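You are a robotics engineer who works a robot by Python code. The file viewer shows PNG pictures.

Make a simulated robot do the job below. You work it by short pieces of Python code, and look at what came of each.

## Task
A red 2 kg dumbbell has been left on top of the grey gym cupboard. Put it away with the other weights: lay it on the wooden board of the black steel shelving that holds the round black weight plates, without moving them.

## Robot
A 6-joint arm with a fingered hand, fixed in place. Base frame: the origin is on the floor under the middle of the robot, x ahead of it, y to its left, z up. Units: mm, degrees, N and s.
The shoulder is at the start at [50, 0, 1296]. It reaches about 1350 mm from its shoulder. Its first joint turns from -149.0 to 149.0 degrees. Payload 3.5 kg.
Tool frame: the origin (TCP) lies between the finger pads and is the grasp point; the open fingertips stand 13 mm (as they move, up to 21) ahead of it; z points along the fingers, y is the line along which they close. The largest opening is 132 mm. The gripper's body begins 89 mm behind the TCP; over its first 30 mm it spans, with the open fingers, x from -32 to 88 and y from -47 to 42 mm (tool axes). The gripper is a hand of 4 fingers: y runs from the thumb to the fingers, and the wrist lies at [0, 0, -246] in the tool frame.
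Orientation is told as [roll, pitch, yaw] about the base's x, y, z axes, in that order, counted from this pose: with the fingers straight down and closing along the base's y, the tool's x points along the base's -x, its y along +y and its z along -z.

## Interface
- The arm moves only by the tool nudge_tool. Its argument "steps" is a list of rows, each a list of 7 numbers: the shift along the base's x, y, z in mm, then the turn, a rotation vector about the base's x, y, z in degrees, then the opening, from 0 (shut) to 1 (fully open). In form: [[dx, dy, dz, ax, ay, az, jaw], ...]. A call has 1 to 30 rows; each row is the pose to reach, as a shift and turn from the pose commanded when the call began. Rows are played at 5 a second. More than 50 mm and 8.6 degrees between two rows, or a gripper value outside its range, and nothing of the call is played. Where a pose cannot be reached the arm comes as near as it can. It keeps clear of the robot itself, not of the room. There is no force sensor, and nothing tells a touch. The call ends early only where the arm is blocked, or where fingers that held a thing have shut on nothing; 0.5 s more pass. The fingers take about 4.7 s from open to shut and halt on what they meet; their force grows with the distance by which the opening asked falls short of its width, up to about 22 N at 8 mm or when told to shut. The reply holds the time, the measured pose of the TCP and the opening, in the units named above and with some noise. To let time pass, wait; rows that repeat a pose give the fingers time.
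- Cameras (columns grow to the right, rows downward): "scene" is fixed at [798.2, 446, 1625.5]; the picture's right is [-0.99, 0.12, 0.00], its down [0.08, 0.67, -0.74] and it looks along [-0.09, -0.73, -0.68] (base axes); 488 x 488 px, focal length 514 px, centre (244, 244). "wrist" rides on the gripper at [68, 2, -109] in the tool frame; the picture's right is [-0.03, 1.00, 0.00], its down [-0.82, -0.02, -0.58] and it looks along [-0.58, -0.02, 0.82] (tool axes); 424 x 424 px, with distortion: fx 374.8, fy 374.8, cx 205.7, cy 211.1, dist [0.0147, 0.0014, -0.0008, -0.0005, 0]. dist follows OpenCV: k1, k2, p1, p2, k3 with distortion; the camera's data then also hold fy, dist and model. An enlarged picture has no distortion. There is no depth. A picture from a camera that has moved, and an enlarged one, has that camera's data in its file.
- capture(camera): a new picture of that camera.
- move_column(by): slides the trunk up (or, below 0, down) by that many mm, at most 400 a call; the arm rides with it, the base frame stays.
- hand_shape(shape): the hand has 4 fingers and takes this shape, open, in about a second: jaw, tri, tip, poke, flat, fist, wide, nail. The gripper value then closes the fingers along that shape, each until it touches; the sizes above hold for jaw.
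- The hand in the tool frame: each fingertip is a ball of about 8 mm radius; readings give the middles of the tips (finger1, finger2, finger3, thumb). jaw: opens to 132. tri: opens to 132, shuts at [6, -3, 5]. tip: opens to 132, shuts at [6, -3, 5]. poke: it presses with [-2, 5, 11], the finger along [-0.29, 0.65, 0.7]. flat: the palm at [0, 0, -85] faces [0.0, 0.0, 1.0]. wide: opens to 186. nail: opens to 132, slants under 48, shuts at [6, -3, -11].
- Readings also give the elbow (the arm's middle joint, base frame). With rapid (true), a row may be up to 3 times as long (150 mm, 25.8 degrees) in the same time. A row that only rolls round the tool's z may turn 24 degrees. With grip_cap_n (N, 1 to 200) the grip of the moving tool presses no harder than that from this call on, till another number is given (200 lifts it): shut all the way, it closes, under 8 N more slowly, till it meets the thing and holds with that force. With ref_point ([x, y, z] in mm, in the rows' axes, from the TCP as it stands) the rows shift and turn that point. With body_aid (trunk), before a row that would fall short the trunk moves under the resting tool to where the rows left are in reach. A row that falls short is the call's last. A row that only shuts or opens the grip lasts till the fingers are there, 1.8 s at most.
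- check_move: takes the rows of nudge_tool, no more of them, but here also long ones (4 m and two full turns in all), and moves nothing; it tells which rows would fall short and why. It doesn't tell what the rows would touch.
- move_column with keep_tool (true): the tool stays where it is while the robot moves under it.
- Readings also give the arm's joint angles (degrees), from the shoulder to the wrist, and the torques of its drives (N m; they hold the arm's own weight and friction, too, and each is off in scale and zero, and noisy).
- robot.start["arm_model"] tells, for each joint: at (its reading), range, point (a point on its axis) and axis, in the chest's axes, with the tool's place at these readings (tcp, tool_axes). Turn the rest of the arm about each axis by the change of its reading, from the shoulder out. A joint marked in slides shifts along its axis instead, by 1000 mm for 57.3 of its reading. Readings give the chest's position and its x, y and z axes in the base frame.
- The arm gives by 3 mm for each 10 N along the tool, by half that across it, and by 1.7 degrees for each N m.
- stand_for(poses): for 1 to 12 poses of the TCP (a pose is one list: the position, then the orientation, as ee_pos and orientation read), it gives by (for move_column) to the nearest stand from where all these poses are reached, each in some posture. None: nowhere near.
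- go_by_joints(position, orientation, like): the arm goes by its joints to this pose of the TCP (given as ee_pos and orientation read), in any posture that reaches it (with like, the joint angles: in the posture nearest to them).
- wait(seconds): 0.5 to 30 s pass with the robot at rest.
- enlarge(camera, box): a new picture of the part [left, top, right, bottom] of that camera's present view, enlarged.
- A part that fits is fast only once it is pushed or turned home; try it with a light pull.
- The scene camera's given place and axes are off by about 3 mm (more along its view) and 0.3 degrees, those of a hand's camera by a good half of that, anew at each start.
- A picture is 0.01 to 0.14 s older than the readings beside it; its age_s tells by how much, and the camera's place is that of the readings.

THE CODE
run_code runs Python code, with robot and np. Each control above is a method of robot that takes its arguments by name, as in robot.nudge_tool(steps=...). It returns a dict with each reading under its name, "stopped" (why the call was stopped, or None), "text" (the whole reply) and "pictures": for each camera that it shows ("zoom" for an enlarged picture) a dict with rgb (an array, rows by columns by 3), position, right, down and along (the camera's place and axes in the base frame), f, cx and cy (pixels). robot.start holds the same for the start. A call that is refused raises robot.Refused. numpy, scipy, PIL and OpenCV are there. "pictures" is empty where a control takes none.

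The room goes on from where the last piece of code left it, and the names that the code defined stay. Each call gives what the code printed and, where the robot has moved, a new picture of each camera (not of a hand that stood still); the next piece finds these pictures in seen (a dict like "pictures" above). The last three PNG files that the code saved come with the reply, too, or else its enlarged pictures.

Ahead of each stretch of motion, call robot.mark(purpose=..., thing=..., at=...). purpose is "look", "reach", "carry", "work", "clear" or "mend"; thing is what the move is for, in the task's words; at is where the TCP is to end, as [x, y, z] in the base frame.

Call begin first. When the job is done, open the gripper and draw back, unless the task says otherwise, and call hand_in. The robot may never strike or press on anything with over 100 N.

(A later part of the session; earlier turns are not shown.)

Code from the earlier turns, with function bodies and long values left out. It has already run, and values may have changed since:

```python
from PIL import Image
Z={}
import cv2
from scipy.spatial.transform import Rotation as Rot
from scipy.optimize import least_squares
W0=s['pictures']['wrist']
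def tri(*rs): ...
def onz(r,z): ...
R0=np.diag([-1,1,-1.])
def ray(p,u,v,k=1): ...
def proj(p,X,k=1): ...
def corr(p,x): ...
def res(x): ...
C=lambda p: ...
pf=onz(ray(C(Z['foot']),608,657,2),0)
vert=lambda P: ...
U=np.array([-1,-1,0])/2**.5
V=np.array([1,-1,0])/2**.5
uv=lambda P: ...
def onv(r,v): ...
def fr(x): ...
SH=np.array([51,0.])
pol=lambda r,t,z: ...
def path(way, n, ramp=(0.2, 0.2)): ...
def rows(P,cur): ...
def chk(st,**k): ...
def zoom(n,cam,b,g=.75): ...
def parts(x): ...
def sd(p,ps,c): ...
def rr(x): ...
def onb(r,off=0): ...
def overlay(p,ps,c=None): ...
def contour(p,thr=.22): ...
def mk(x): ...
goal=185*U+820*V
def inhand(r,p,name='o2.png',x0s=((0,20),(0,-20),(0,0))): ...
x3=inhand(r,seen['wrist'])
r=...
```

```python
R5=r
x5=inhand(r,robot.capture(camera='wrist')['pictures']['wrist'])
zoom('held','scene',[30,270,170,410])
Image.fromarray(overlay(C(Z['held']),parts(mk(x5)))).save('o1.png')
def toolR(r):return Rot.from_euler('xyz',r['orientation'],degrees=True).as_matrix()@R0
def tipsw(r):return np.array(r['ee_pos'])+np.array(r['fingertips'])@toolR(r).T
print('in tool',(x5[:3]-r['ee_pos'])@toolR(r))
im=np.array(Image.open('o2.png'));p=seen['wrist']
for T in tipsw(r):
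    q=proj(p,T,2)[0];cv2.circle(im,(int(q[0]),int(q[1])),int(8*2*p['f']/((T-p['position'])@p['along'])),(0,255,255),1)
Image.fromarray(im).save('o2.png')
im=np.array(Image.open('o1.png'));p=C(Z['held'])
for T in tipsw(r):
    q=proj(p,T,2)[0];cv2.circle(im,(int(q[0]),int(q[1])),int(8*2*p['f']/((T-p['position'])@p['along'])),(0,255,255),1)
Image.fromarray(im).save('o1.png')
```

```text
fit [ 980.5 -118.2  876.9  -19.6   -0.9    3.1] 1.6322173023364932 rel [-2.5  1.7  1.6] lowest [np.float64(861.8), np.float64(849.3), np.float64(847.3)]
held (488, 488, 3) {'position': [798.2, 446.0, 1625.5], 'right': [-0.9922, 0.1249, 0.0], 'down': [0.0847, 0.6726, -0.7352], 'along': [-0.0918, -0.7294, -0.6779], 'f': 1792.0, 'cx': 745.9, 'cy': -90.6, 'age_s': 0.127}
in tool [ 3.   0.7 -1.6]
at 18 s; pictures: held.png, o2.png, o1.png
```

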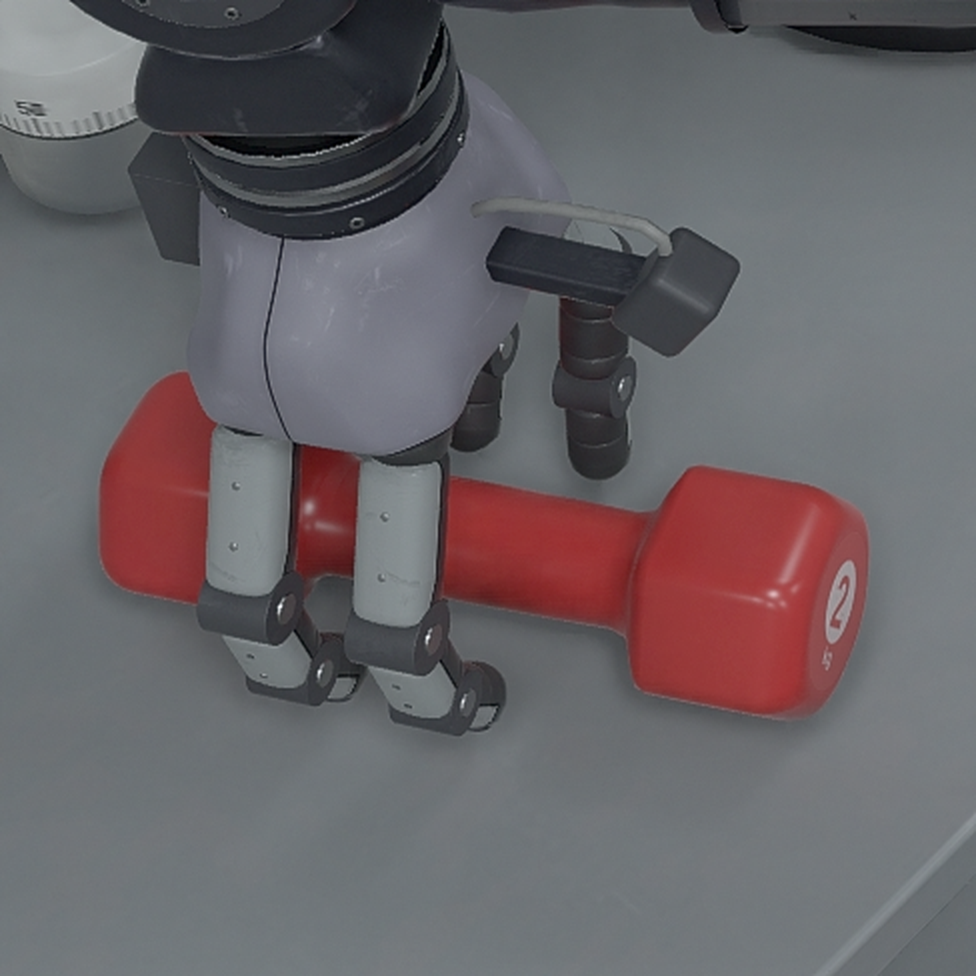

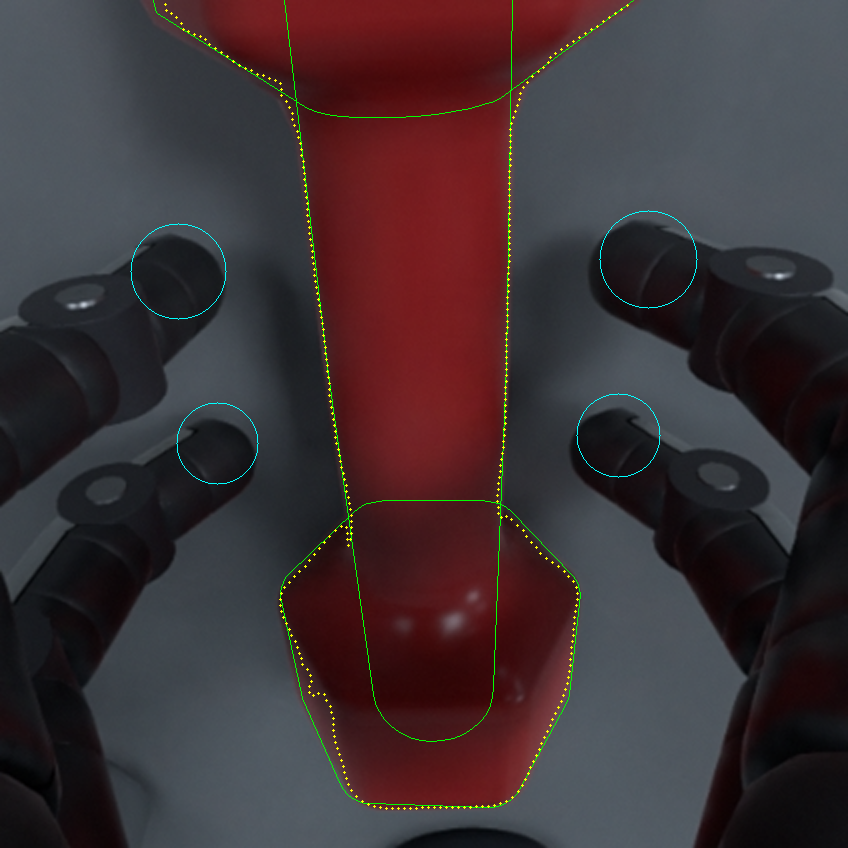

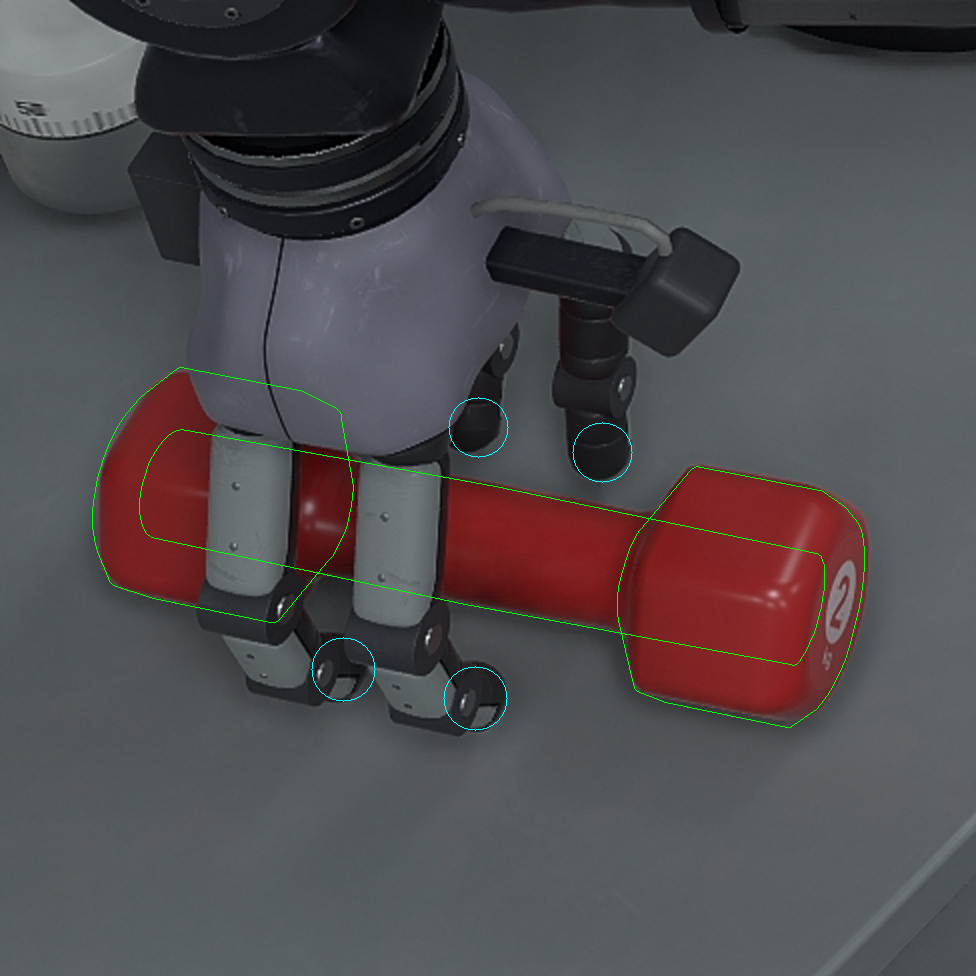

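```python
robot.mark(purpose='mend',thing='red dumbbell',at=[979,-117,875])
d=(toolR(R5)@np.array([5,1,0.]));d[2]=0
G=.125
r=robot.nudge_tool(steps=[[*d.tolist(),0,0,.6,.41],[*d.tolist(),0,0,.6,G],[*d.tolist(),0,0,.6,G]]);print(r['text'])
x6=inhand(r,robot.capture(camera='wrist')['pictures']['wrist'])
```

```text
t: 20.3
ee_pos: [980.0, -117.4, 874.1]
orientation: [-0.1, 0.2, -20.0]
width: 22.1
shape: jaw
fingertips: [[18.1, 18.4, 4.0], [-18.7, 17.8, 4.8], [-18.4, -17.1, 3.8], [18.6, -17.3, 5.1]]
joint angles: [7.2, 0.0, 13.1, 13.1, -0.1, -90.1, -77.2]
joint torques: [0.09, -0.02, 1.43, 1.29, -0.07, 0.27, 0.02]
elbow: [881.1, -104.3, 1120.8]
joints allow a turn about the tool's z of: [250.0, -90.0]
trunk travel left (down, up): [-786.0, 184.0]
chest position: [1.5, -0.7, 1121.2]
chest axes: [[1.0, 0.0, -0.0011], [0.0, 1.0, 0.0001], [0.0011, -0.0001, 1.0]]
fit [ 982.  -118.3  875.7  -19.5   -1.1    2.1] 2.5005238698043253 rel [ 2.  -0.9  1.6] lowest [np.float64(860.3), np.float64(848.6), np.float64(845.9)]
at 20 s; pictures: scene, wrist, o2.png
```

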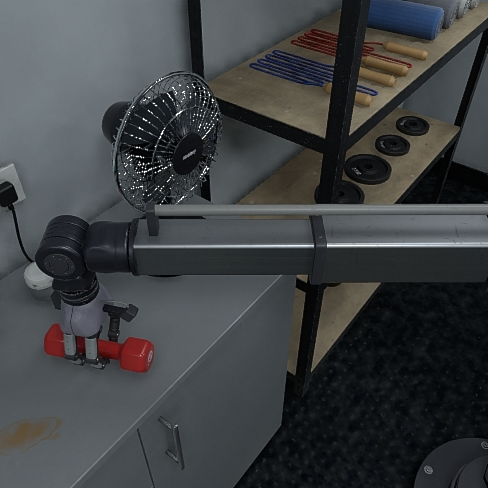

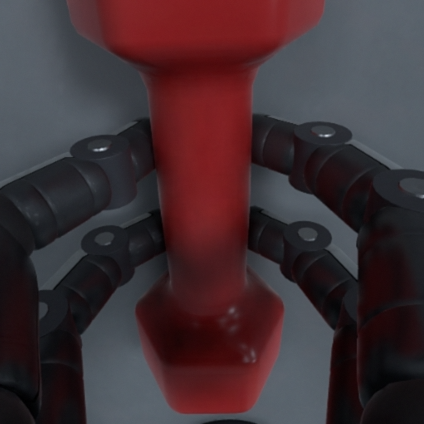

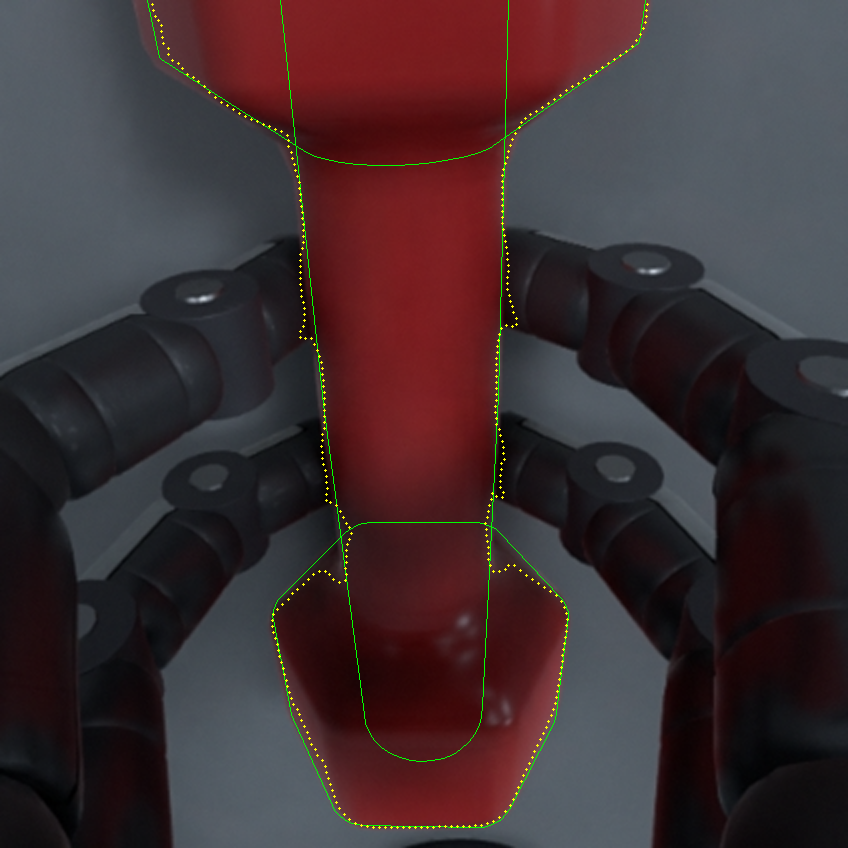

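```python
robot.mark(purpose='carry',thing='red dumbbell',at=[float(goal[0]),float(goal[1]),596])
r=robot.move_column(by=45);print(r['text'])
x7=inhand(r,robot.capture(camera='wrist')['pictures']['wrist'])
```

```text
t: 21.7
ee_pos: [981.2, -117.6, 923.8]
orientation: [-0.1, 0.2, -20.0]
width: 21.9
shape: jaw
fingertips: [[18.1, 18.4, 4.0], [-19.1, 18.9, 4.9], [-17.9, -17.9, 4.9], [17.4, -18.5, 5.7]]
joint angles: [7.2, 0.0, 13.1, 13.1, -0.1, -90.0, -77.2]
joint torques: [0.18, 0.01, -0.21, -0.29, 0.0, -0.02, 0.01]
elbow: [882.5, -105.6, 1171.3]
trunk travel left (down, up): [-831.0, 139.0]
chest position: [1.0, -0.8, 1172.2]
chest axes: [[1.0, 0.0, -0.0016], [0.0, 1.0, 0.0002], [0.0016, -0.0002, 1.0]]
fit [ 981.5 -119.3  927.2  -19.6   -1.2    2.1] 2.55331993021937 rel [ 0.3 -1.7  3.4] lowest [np.float64(911.6), np.float64(900.1), np.float64(897.2)]
at 22 s; pictures: scene, wrist, o2.png
```

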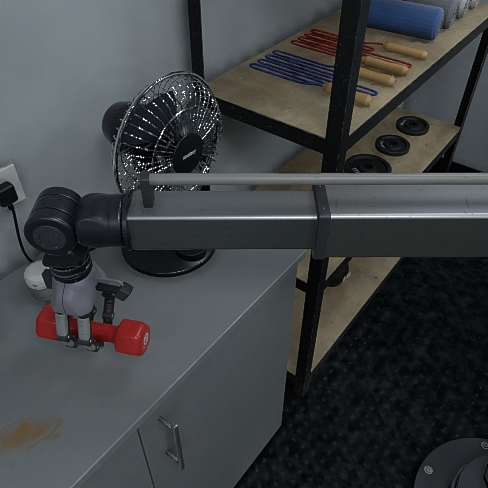

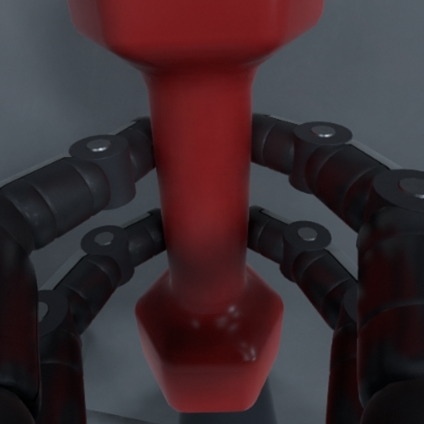

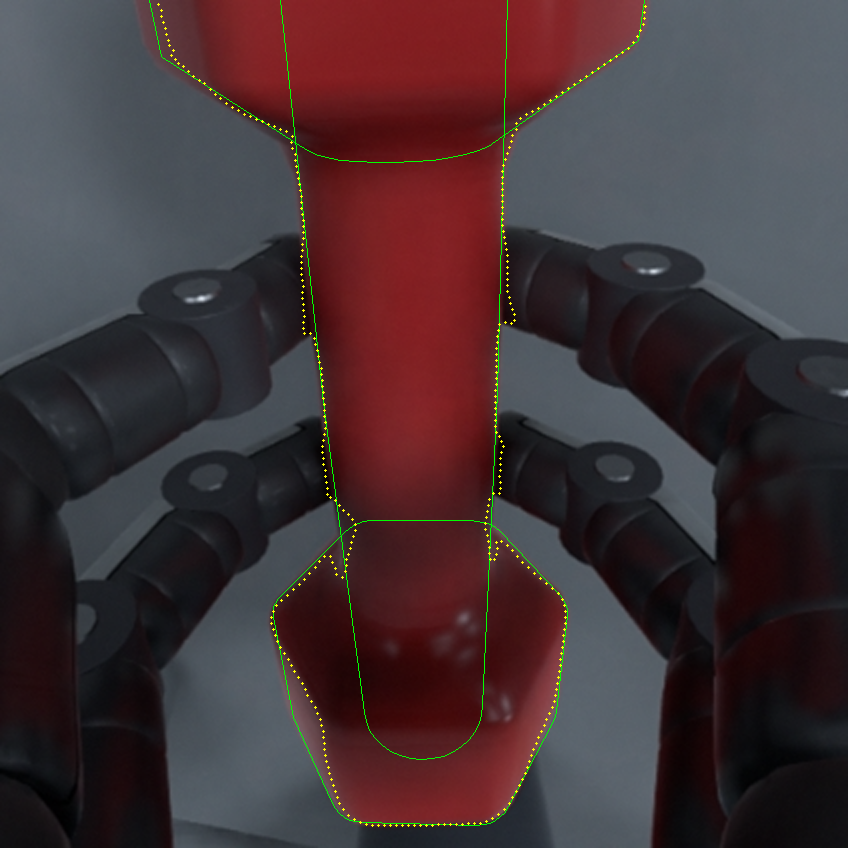

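```python
Wa=seen['wrist']
r=robot.wait(seconds=1.0);print(r['text']);R7=r
Wb=robot.capture(camera='wrist')['pictures']['wrist']
def shift(A,B):
    out=[]
    for (l,t,rr_,b) in[(100,20,300,110),(120,270,300,420)]:
        red=lambda p:cv2.GaussianBlur((p['rgb'][...,0].astype(np.float32)-p['rgb'][...,1]),(3,3),1)[t:b,l:rr_]
        M=np.eye(2,3,dtype=np.float32);_,M=cv2.findTransformECC(red(A),red(B),M,cv2.MOTION_TRANSLATION);out.append(np.round(M[:,2].astype(float),2).tolist())
    return out
print(shift(Wa,Wb))
cur=np.array([979.5,-117.4,0,-20.1,G])
ent=160*U+500*V
P2=path([cur,[*pol(790,-8.5,0),-20.5,G],[*pol(640,-15,0),-23,G],[*pol(530,-29,0),-28,G],[*pol(492,-48,0),-35,G],[ent[0],ent[1],0,-45.4,G]],30,(.22,.22))
print(P2[::3],np.linalg.norm(np.diff(P2[:,:3],axis=0),axis=1).max(),np.linalg.norm(P2[:,:2]-SH,axis=1).min())
pts=np.vstack([np.vstack(parts(mk([p[0],p[1],927,p[3]]))) for p in P2])
print('post clearance',np.linalg.norm(pts[:,:2]-pf[:2],axis=1).min(),'fan',np.linalg.norm(pts[:,:2]-[826,-387],axis=1).min())
st2=rows(P2,cur);print(chk(st2))
```

```text
t: 22.7
ee_pos: [981.3, -117.6, 923.8]
orientation: [-0.1, 0.2, -20.0]
width: 21.9
shape: jaw
fingertips: [[18.1, 18.4, 4.0], [-19.1, 18.9, 4.9], [-17.9, -17.9, 4.9], [17.4, -18.5, 5.7]]
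joint angles: [7.2, 0.0, 13.1, 13.1, -0.1, -90.0, -77.2]
joint torques: [0.07, 0.0, -0.31, 0.06, 0.0, -0.05, -0.01]
elbow: [882.5, -105.6, 1171.3]
trunk travel left (down, up): [-831.0, 139.0]
chest position: [1.1, -0.8, 1172.3]
chest axes: [[1.0, 0.0, -0.0017], [0.0, 1.0, 0.0002], [0.0017, -0.0002, 1.0]]
[[0.01, 0.02], [0.02, -0.03]]
[[ 976.7 -117.4    0.   -20.1    0.1]
 [ 935.6 -117.     0.   -20.1    0.1]
 [ 845.8 -116.8    0.   -20.4    0.1]
 [ 740.2 -136.7    0.   -21.6    0.1]
 [ 640.5 -178.6    0.   -23.7    0.1]
 [ 547.8 -234.2    0.   -26.7    0.1]
 [ 460.8 -298.5    0.   -30.4    0.1]
 [ 377.6 -367.6    0.   -35.2    0.1]
 [ 296.3 -427.7    0.   -40.9    0.1]
 [ 249.4 -460.6    0.   -44.6    0.1]] 36.066733893805896 490.17457919527004
post clearance 48.31144407288815 fan 182.22811765969212
every row is in reach
at 23 s; pictures: scene, wrist
```

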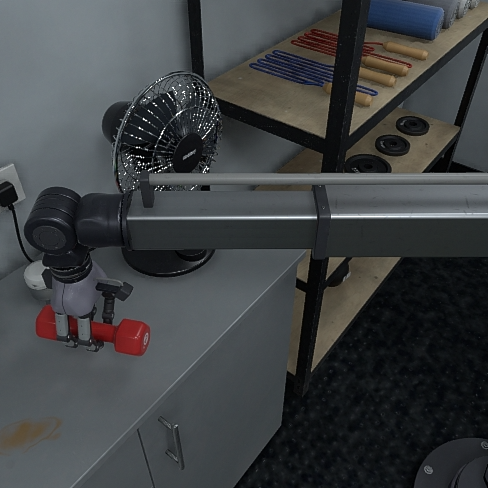

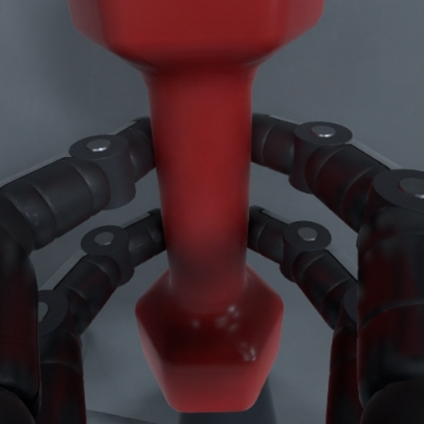

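```python
robot.mark(purpose='carry',thing='red dumbbell',at=[float(goal[0]),float(goal[1]),596])
r=robot.nudge_tool(steps=st2);print(r['text']);cur=P2[-1].copy();R8=r
W8=robot.capture(camera='wrist')['pictures']['wrist'];print(shift(Wb,W8),uv(r['ee_pos']))
```

```text
t: 29.4
ee_pos: [240.8, -467.7, 924.8]
orientation: [-0.2, 0.0, -45.5]
width: 21.8
shape: jaw
fingertips: [[18.1, 18.4, 4.0], [-19.1, 18.9, 4.9], [-17.9, -17.9, 4.9], [17.4, -18.5, 5.7]]
joint angles: [67.8, 0.0, 0.7, 0.7, -0.2, -89.9, -112.4]
joint torques: [-0.38, 0.01, -0.23, 0.11, -0.09, -0.01, 0.02]
elbow: [200.8, -375.1, 1170.9]
joints allow a turn about the tool's z of: [280.0, -60.0]
trunk travel left (down, up): [-831.0, 139.0]
chest position: [1.7, -0.2, 1172.1]
chest axes: [[1.0, 0.0, -0.0004], [0.0, 1.0, 0.0008], [0.0004, -0.0008, 1.0]]
[[-1.41, 1.32], [-1.14, -0.96]] [160.4 501.  924.8]
at 29 s; pictures: scene, wrist
```

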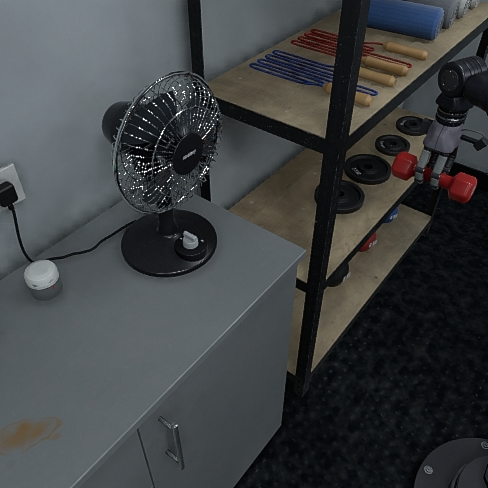

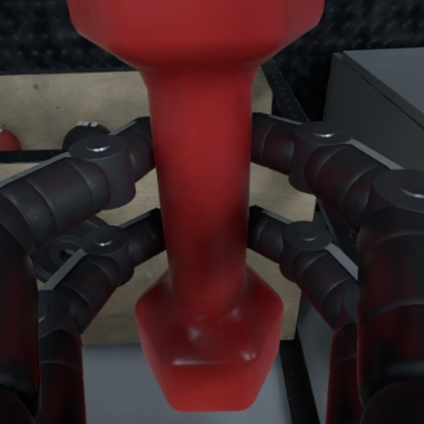

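```python
zoom('w8','wrist',[0,0,424,424])
r=robot.move_column(by=-297);print(r['text']);R9=r
zoom('w9','wrist',[0,0,424,424])
zoom('s9','scene',[288,130,488,330])
```

```text
w8 (424, 424, 3) {'position': [193.7, -416.5, 1034.3], 'right': [0.7301, 0.6833, -0.003], 'down': [0.5592, -0.595, 0.5773], 'along': [0.3927, -0.4232, -0.8165], 'f': 376.6, 'cx': 205.5, 'cy': 210.7, 'age_s': 0.101}
t: 33.7
ee_pos: [241.0, -466.6, 628.1]
orientation: [-0.2, 0.0, -45.5]
width: 21.8
shape: jaw
fingertips: [[18.1, 18.4, 4.0], [-19.1, 18.9, 4.9], [-17.9, -17.9, 4.9], [17.4, -18.5, 5.7]]
joint angles: [67.7, 0.0, 0.7, 0.7, -0.2, -89.9, -112.3]
joint torques: [0.27, -0.05, -0.14, -0.03, -0.02, -0.03, 0.0]
elbow: [202.9, -373.3, 874.0]
trunk travel left (down, up): [-534.0, 436.0]
chest position: [0.9, -0.5, 874.8]
chest axes: [[1.0, 0.0, -0.0004], [0.0, 1.0, 0.0008], [0.0004, -0.0008, 1.0]]
w9 (424, 424, 3) {'position': [194.9, -415.5, 739.1], 'right': [0.7295, 0.6839, -0.0042], 'down': [0.5591, -0.5928, 0.5798], 'along': [0.394, -0.4253, -0.8148], 'f': 376.6, 'cx': 205.5, 'cy': 210.7, 'age_s': 0.126}
s9 (488, 488, 3) {'position': [798.2, 446.0, 1625.5], 'right': [-0.9922, 0.1249, 0.0], 'down': [0.0847, 0.6726, -0.7352], 'along': [-0.0918, -0.7294, -0.6779], 'f': 1254.4, 'cx': -107.4, 'cy': 278.2, 'age_s': 0.126}
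at 34 s; pictures: scene, wrist, w8.png, w9.png, s9.png
```

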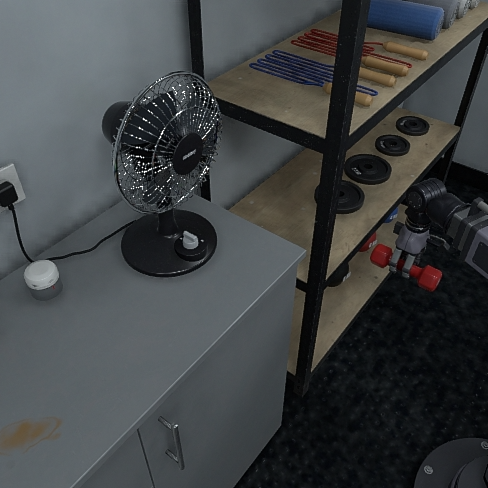

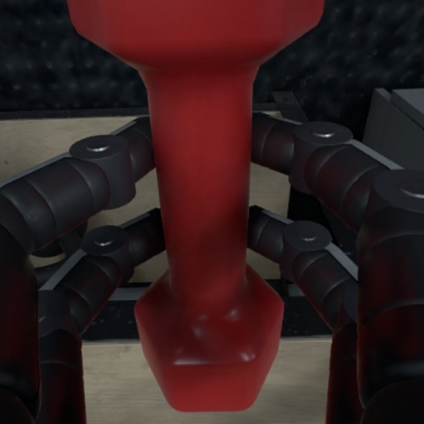

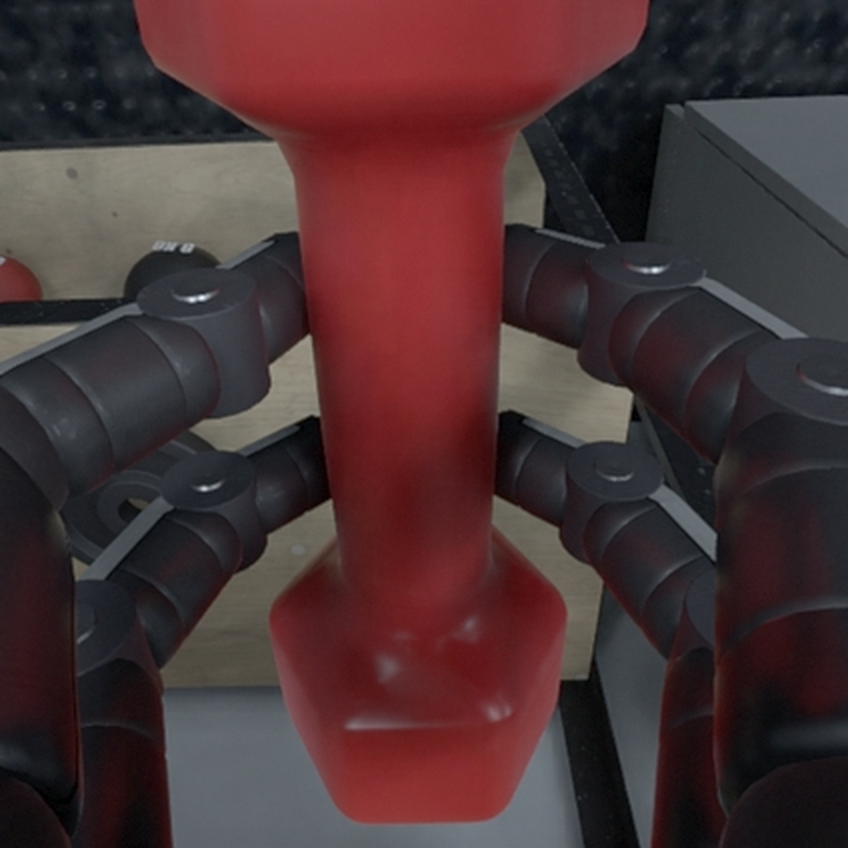

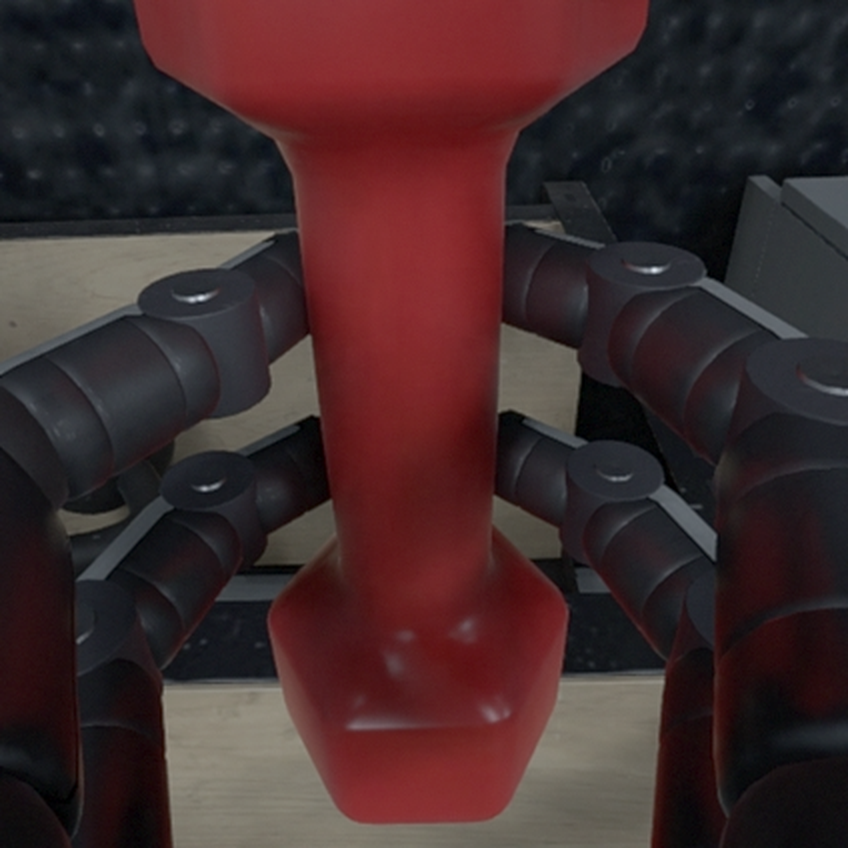

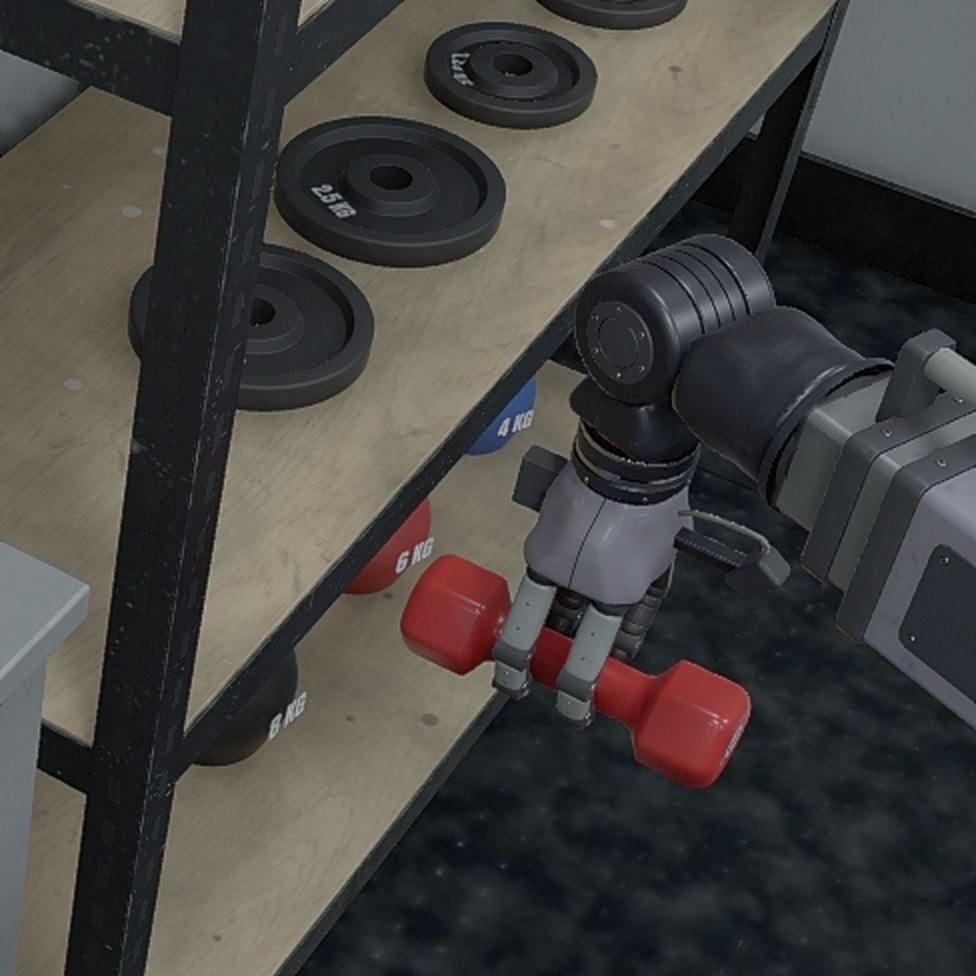

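```python
X,e=tri(ray(Z['w8'],297,549,2),ray(W0,350,442,3),ray(C(Z['sh']),179,482,2));print('spot',uv(X),e)
edge=[ray(Z['w9'],170,685,2),ray(Z['w9'],270,684,2),ray(Z['w9'],570,680,2),ray(Z['w9'],660,679,2),ray(Z['w8'],5,326,2),ray(Z['w8'],65,324,2),ray(W0,472,0,3),ray(W0,918,452,3),ray(C(Z['sh']),304,868,2)]
def er(x):
    P=x[0]*V+[0,0,x[1]]+180*U;dd=U+x[2]*V;o=[]
    for p,d in edge:
        n=np.cross(d,dd);o.append((P-p)@n/np.linalg.norm(n))
    return o
f=least_squares(er,[670,571,0]);print(f.x,f.x[2],f.fun)
zb=f.x[1]
print('back',uv(onz(ray(Z['w8'],588,679,2),zb)),'plate edge',uv(onz(ray(W0,368,325,3),zb+10)))
print('beam underside',uv(onv(ray(Z['w9'],240,601,2),f.x[0]-2)))
```

```text
spot [271.1 892.6 569.4] [1.0, 1.2, 0.3]
[672.4 567.2  -0. ] -0.0002677086344462886 [ 0.   0.2  0.5  0.7 -0.7 -0.9  1.6  1.4 -2.6]
back [   2.7 1083.4  567.2] plate edge [304.3 827.2 577.2]
beam underside [235.1 670.4 528.8]
at 34 s; pictures: none, as the robot has not moved
```

```python
goal=180*U+825*V
robot.mark(purpose='carry',thing='red dumbbell',at=[float(goal[0]),float(goal[1]),593])
P3=path([cur,[goal[0],goal[1],0,-45.4,G]],14,(.35,.35))
st3=rows(P3,cur);c=chk(st3);print(c,np.linalg.norm(np.diff(P3[:,:3],axis=0),axis=1).max())
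if c.startswith('every'):
    r=robot.nudge_tool(steps=st3);print(r['text']);cur=P3[-1].copy();R10=r
    print(uv(r['ee_pos']))
    zoom('w10','wrist',[0,0,424,424]);zoom('s10','scene',[240,120,420,300])
```

```text
every row is in reach 35.781736475860065
t: 37.2
ee_pos: [456.8, -710.4, 628.4]
orientation: [-0.2, 0.0, -45.5]
width: 21.8
shape: jaw
fingertips: [[18.1, 18.4, 4.0], [-19.1, 18.9, 4.9], [-17.9, -17.9, 4.9], [17.4, -18.5, 5.7]]
joint angles: [60.2, 0.0, 9.7, 9.7, -0.2, -89.9, -104.8]
joint torques: [0.24, 0.03, -0.38, -0.4, -0.1, -0.01, 0.0]
elbow: [406.2, -625.4, 874.6]
joints allow a turn about the tool's z of: [270.0, -60.0]
trunk travel left (down, up): [-534.0, 436.0]
chest position: [1.2, -0.8, 875.0]
chest axes: [[1.0, 0.0, -0.0008], [0.0, 1.0, 0.0012], [0.0008, -0.0012, 1.0]]
[179.3 825.3 628.4]
w10 (424, 424, 3) {'position': [409.9, -661.4, 737.9], 'right': [0.7288, 0.6847, -0.004], 'down': [0.5607, -0.5933, 0.5776], 'along': [0.393, -0.4232, -0.8163], 'f': 376.6, 'cx': 205.5, 'cy': 210.7, 'age_s': 0.124}
s10 (488, 488, 3) {'position': [798.2, 446.0, 1625.5], 'right': [-0.9922, 0.1249, 0.0], 'down': [0.0847, 0.6726, -0.7352], 'along': [-0.0918, -0.7294, -0.6779], 'f': 1393.8, 'cx': 10.8, 'cy': 336.2, 'age_s': 0.125}
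at 37 s; pictures: scene, wrist, w10.png, s10.png
```

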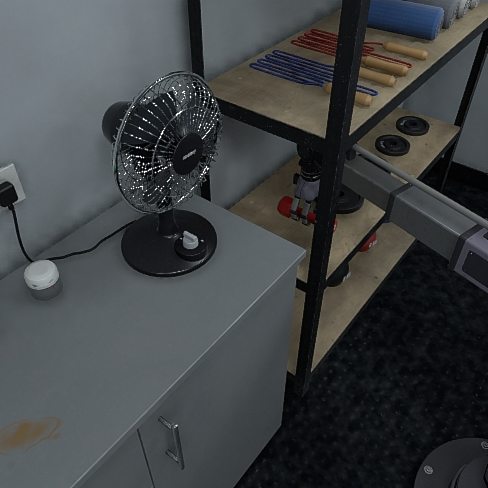

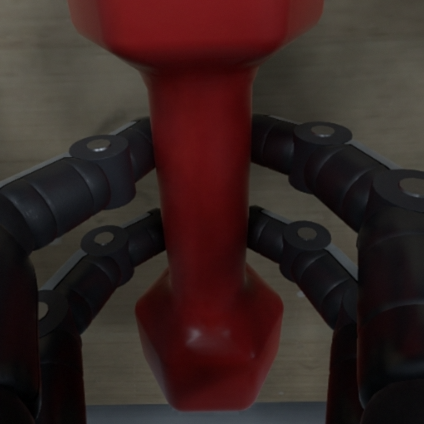

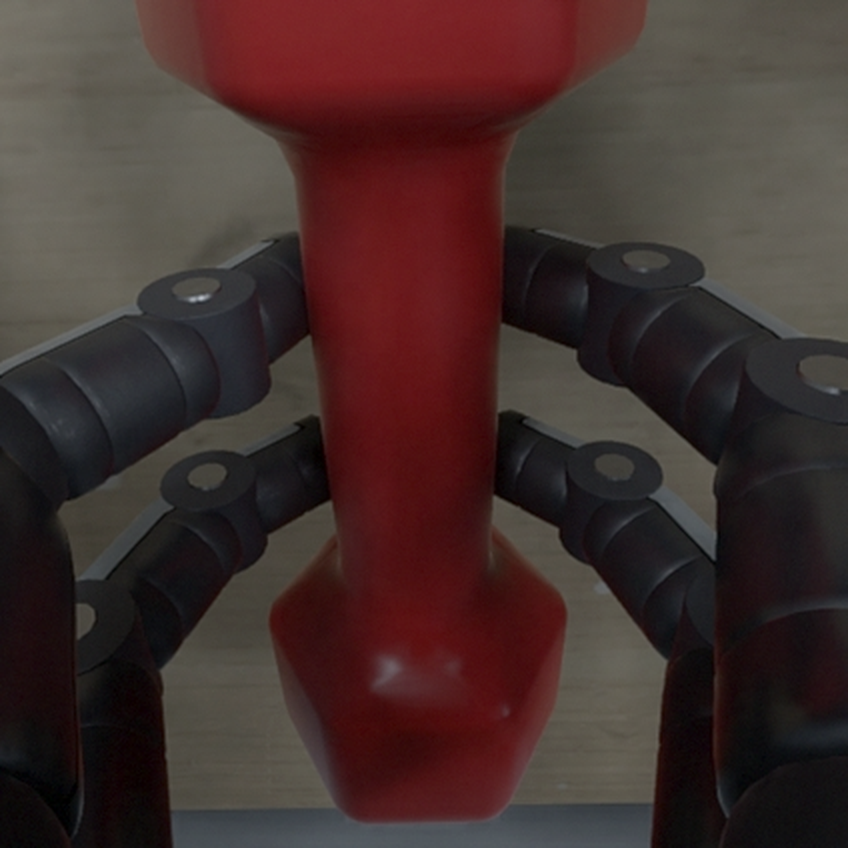

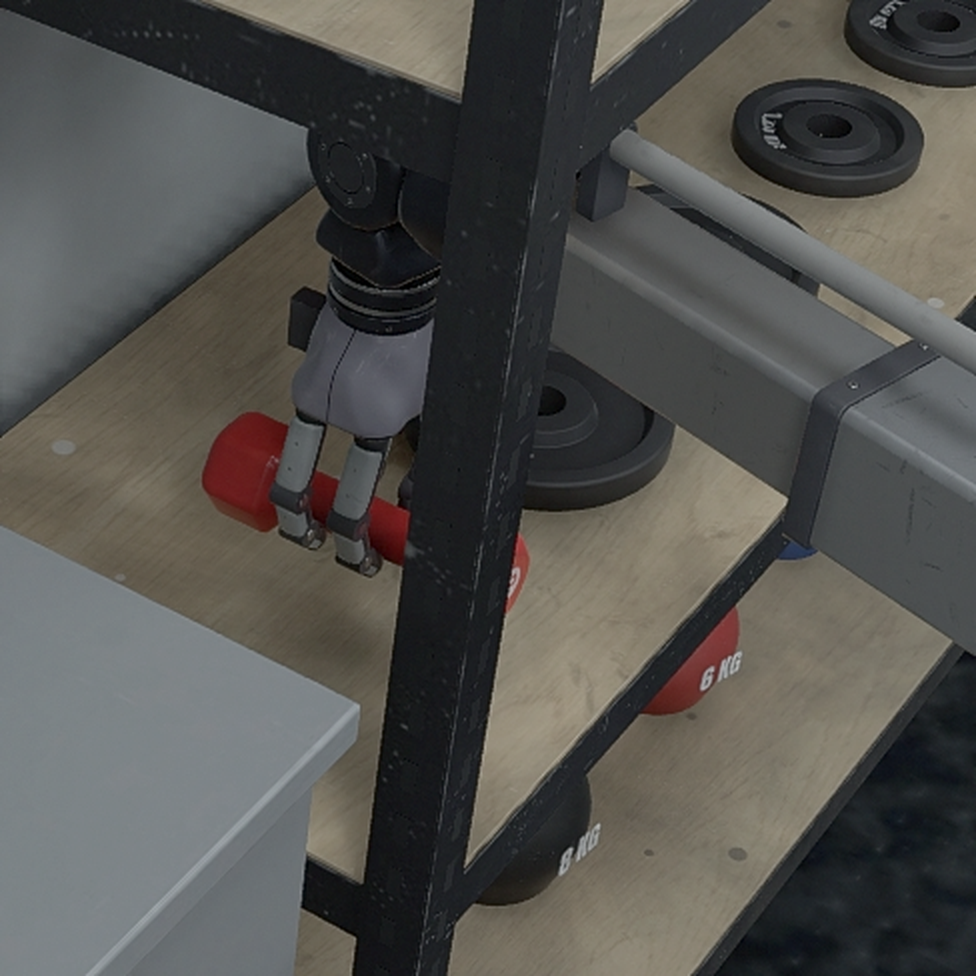

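```python
X,e=tri(ray(Z['w10'],601,588,2),ray(C(Z['s10']),120,577,2));print('spot',uv(X),e)
print('back edge z',uv(onv(ray(Z['w10'],250,809,2),1083)))
r=robot.move_column(by=-33);print(r['text'])
print(shift(seen['wrist'],robot.capture(camera='wrist')['pictures']['wrist']))
```

```text
spot [121.7 947.8 566.8] [0.1, 0.1]
back edge z [ 258.7 1083.   567.8]
t: 38.5
ee_pos: [456.3, -710.6, 594.7]
orientation: [-0.2, 0.0, -45.5]
width: 21.8
shape: jaw
fingertips: [[18.1, 18.4, 4.0], [-19.1, 18.9, 4.9], [-17.9, -17.9, 4.9], [17.4, -18.5, 5.7]]
joint angles: [60.2, 0.0, 9.7, 9.7, -0.2, -89.9, -104.7]
joint torques: [0.46, 0.07, -0.07, -0.1, -0.04, -0.01, -0.01]
elbow: [407.0, -626.0, 845.6]
trunk travel left (down, up): [-501.0, 469.0]
chest position: [0.3, -1.4, 841.6]
chest axes: [[1.0, 0.0, -0.0008], [0.0, 1.0, 0.0012], [0.0008, -0.0012, 1.0]]
[[-0.18, -0.17], [0.03, 0.81]]
at 38 s; pictures: scene, wrist
```

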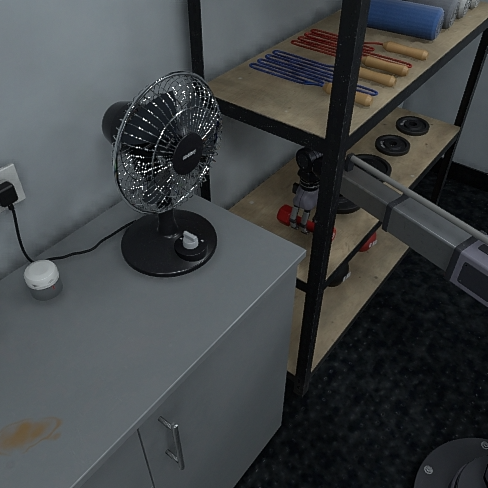

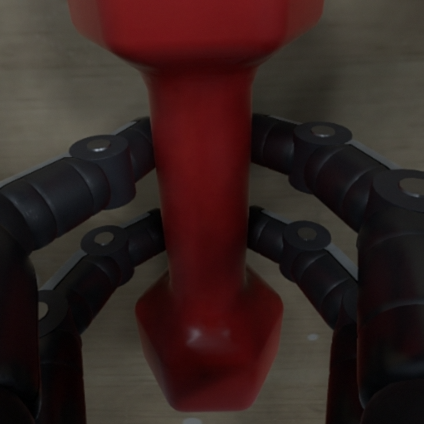

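```python
r=robot.move_column(by=-4);print(r['text'])
print(shift(seen['wrist'],robot.capture(camera='wrist')['pictures']['wrist']))
```

```text
t: 39.5
ee_pos: [456.3, -711.4, 589.4]
orientation: [-0.2, 0.0, -45.5]
width: 21.8
shape: jaw
fingertips: [[18.1, 18.4, 4.0], [-19.1, 18.9, 4.9], [-17.9, -17.9, 4.9], [17.4, -18.5, 5.7]]
joint angles: [60.2, 0.0, 9.7, 9.7, -0.2, -89.9, -104.8]
joint torques: [-0.37, 0.03, -0.19, -0.07, -0.08, -0.02, 0.02]
elbow: [407.3, -622.4, 838.1]
trunk travel left (down, up): [-497.0, 473.0]
chest position: [0.9, -0.3, 837.7]
chest axes: [[1.0, 0.0, -0.0008], [0.0, 1.0, 0.0013], [0.0008, -0.0013, 1.0]]
[[0.02, 0.03], [-0.03, 0.08]]
at 39 s; pictures: scene, wrist
```

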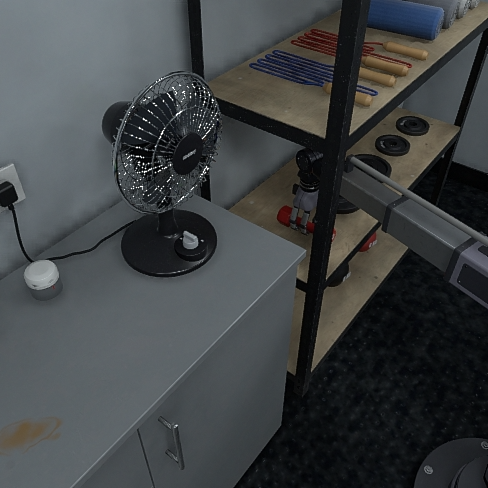

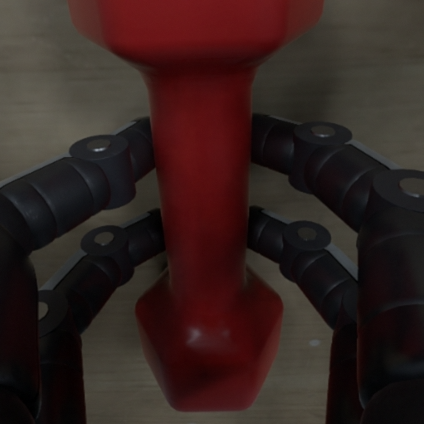

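```python
R12=r
zoom('w12','wrist',[0,0,424,424]);zoom('s12','scene',[262,175,352,265],.6)
def blob(p,u,v,k=2,w=8):
    im=p['rgb'].astype(float);b=im[...,2];u=int(u/k);v=int(v/k);a=b[v-w:v+w+1,u-w:u+w+1];a=cv2.GaussianBlur(a,(3,3),.8)
    m=np.clip(a-(np.median(a)+a.max())/2,0,None);yy,xx=np.mgrid[-w:w+1,-w:w+1]
    return u+(m*xx).sum()/m.sum(),v+(m*yy).sum()/m.sum()
b10=blob(Z['w10'],601,588,w=5);b12=blob(Z['w12'],628,686,w=6);print(b10,b12)
o1,d1=ray(Z['w10'],*b10);o2,d2=ray(Z['w10'],*b12)
o2=o1-[0,0,37]
X,e=tri((o1,d1),(o2,d2));print(uv(X),e,'camera above board',o2[2]-X[2])
X,e=tri(ray(Z['w12'],*b12),ray(C(Z['s10']),120,577,2));print(uv(X),e,'camera above board',Z['w12']['position'][2]-X[2])
print('camera above dumbbell centre',Wb['position'][2]-x7[2])
x12=inhand(r,Z['w12']);print(Z['w12']['position'][2]-x12[2])
```

```text
w12 (424, 424, 3) {'position': [411.0, -661.0, 700.7], 'right': [0.7293, 0.6843, -0.0026], 'down': [0.5596, -0.5941, 0.5779], 'along': [0.3938, -0.4228, -0.8161], 'f': 376.6, 'cx': 205.5, 'cy': 210.7, 'age_s': 0.1}
s12 (488, 488, 3) {'position': [798.2, 446.0, 1625.5], 'right': [-0.9922, 0.1249, 0.0], 'down': [0.0847, 0.6726, -0.7352], 'along': [-0.0918, -0.7294, -0.6779], 'f': 2787.5, 'cx': -97.6, 'cy': 374.1, 'age_s': 0.1}
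(np.float64(300.4915238450432), np.float64(293.97663758247637)) (np.float64(314.2487805897158), np.float64(342.37774892133154))
[121.3 947.6 567. ] [0.2, 0.2] camera above board 133.85456187532623
[120.4 946.9 568. ] [0.2, 0.2] camera above board 132.6714647261158
camera above dumbbell centre 107.33901499010597
fit [ 457.9 -711.9  595.2  -44.9    0.1    0.1] 2.4692358376636374 rel [ 1.6 -0.5  5.8] lowest [np.float64(580.4), np.float64(567.2), np.float64(567.5)]
105.52520046765369
at 39 s; pictures: w12.png, s12.png, o2.png
```

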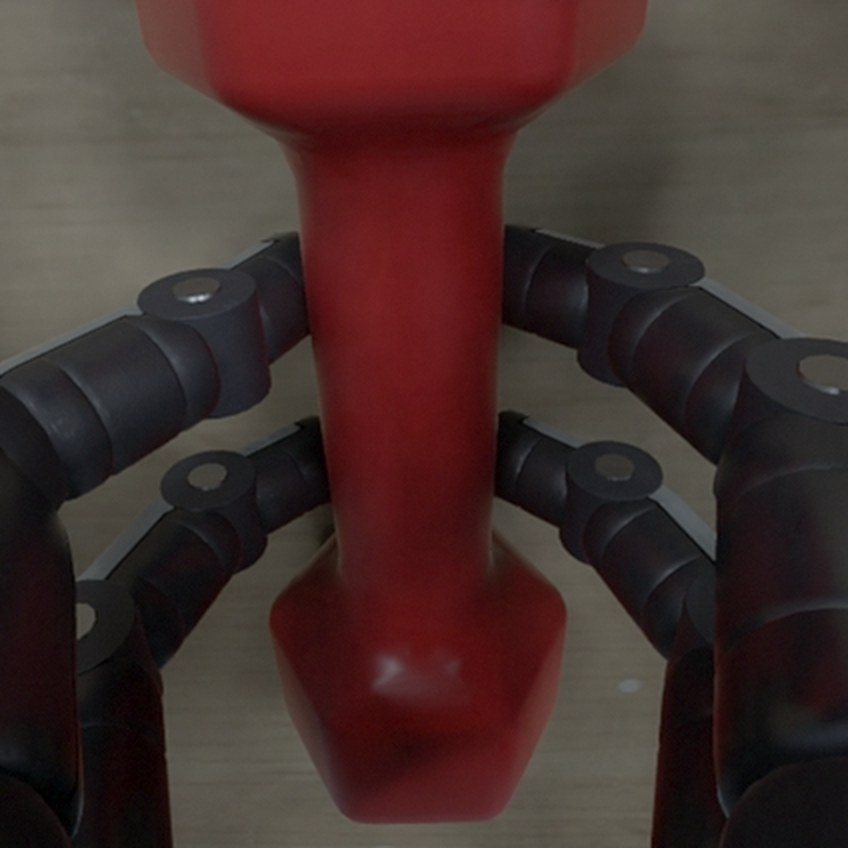

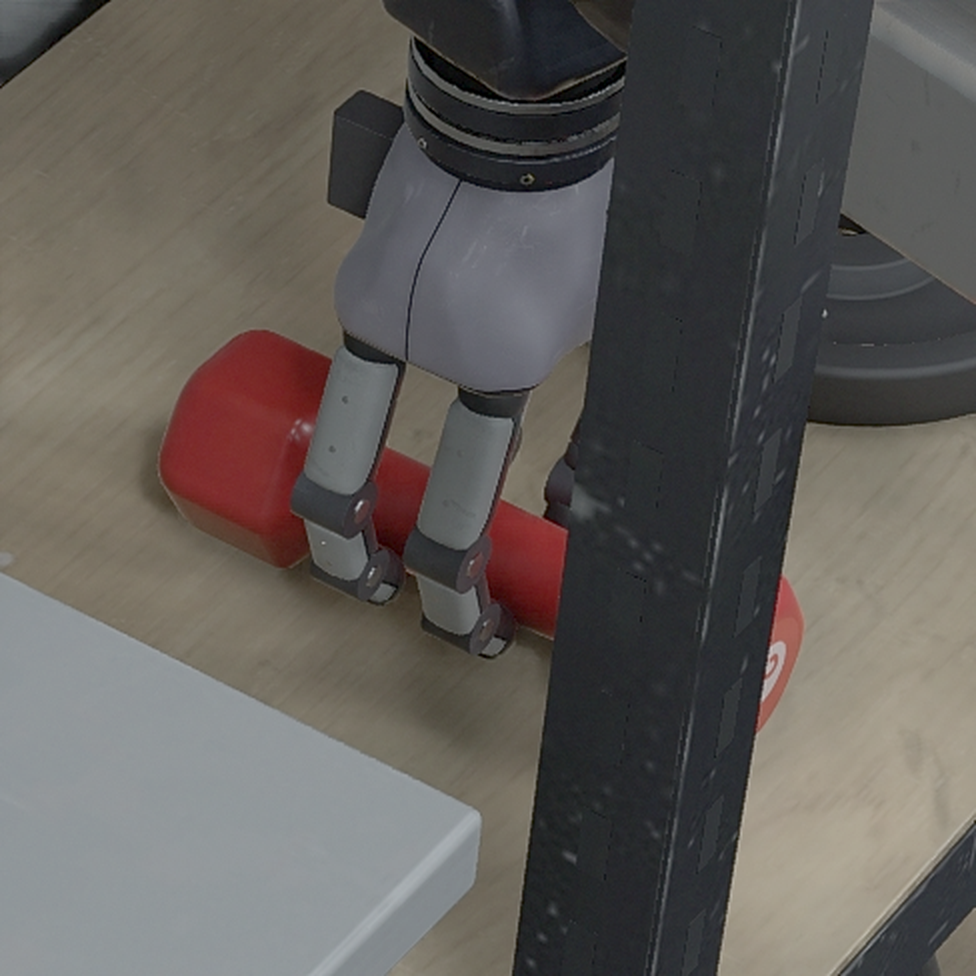

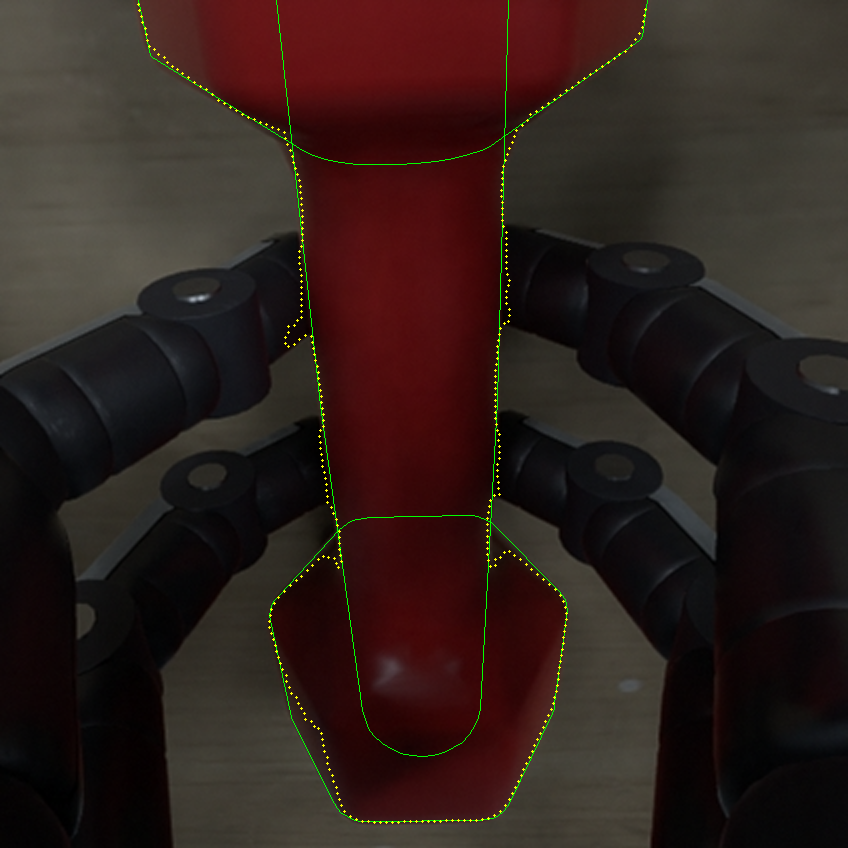

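```python
out=180*U+520*V
robot.mark(purpose='clear',thing='red dumbbell',at=[float(out[0]),float(out[1]),622])
r=robot.nudge_tool(steps=[[0,0,0,0,0,0,.72]]*2);print(r['text'])
if not r['stopped'] and r['width']>75:
    r=robot.move_column(by=35);print(r['text'])
    x13=inhand(r,robot.capture(camera='wrist')['pictures']['wrist']);print(uv(x13[:3]))
```

```text
t: 41.8
ee_pos: [456.8, -711.3, 587.3]
orientation: [-0.2, 0.0, -45.5]
width: 90.2
shape: jaw
fingertips: [[17.8, 54.3, 5.7], [-17.9, 55.8, 5.0], [-18.2, -54.5, 5.3], [17.8, -55.0, 5.1]]
joint angles: [60.1, 0.0, 9.7, 9.7, -0.2, -89.9, -104.7]
joint torques: [0.07, 0.01, 0.2, -0.27, -0.02, 0.0, -0.01]
elbow: [406.1, -622.9, 833.7]
joints allow a turn about the tool's z of: [270.0, -60.0]
trunk travel left (down, up): [-497.0, 473.0]
chest position: [0.1, 1.0, 832.2]
chest axes: [[1.0, 0.0, 0.0], [0.0, 1.0, 0.0], [0.0, 0.0, 1.0]]
t: 42.9
ee_pos: [457.2, -710.9, 622.0]
orientation: [-0.2, 0.0, -45.5]
width: 90.2
shape: jaw
fingertips: [[17.8, 54.3, 5.7], [-17.9, 55.8, 5.0], [-18.2, -54.5, 5.3], [17.8, -55.0, 5.1]]
joint angles: [60.1, 0.0, 9.7, 9.7, -0.2, -89.9, -104.7]
joint torques: [0.0, 0.06, 0.06, -0.17, -0.02, 0.0, 0.0]
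elbow: [409.1, -623.1, 866.3]
trunk travel left (down, up): [-532.0, 438.0]
chest position: [0.6, -0.4, 867.6]
chest axes: [[1.0, 0.0, 0.0], [0.0, 1.0, 0.0], [0.0, 0.0, 1.0]]
fit [ 457.9 -711.6  592.8  -45.2   -0.7    0.3] 0.7511779740732883 rel [  0.7  -0.7 -29.2] lowest [np.float64(577.9), np.float64(565.5), np.float64(563.9)]
[179.4 826.9 592.8]
at 43 s; pictures: scene, wrist, o2.png
```

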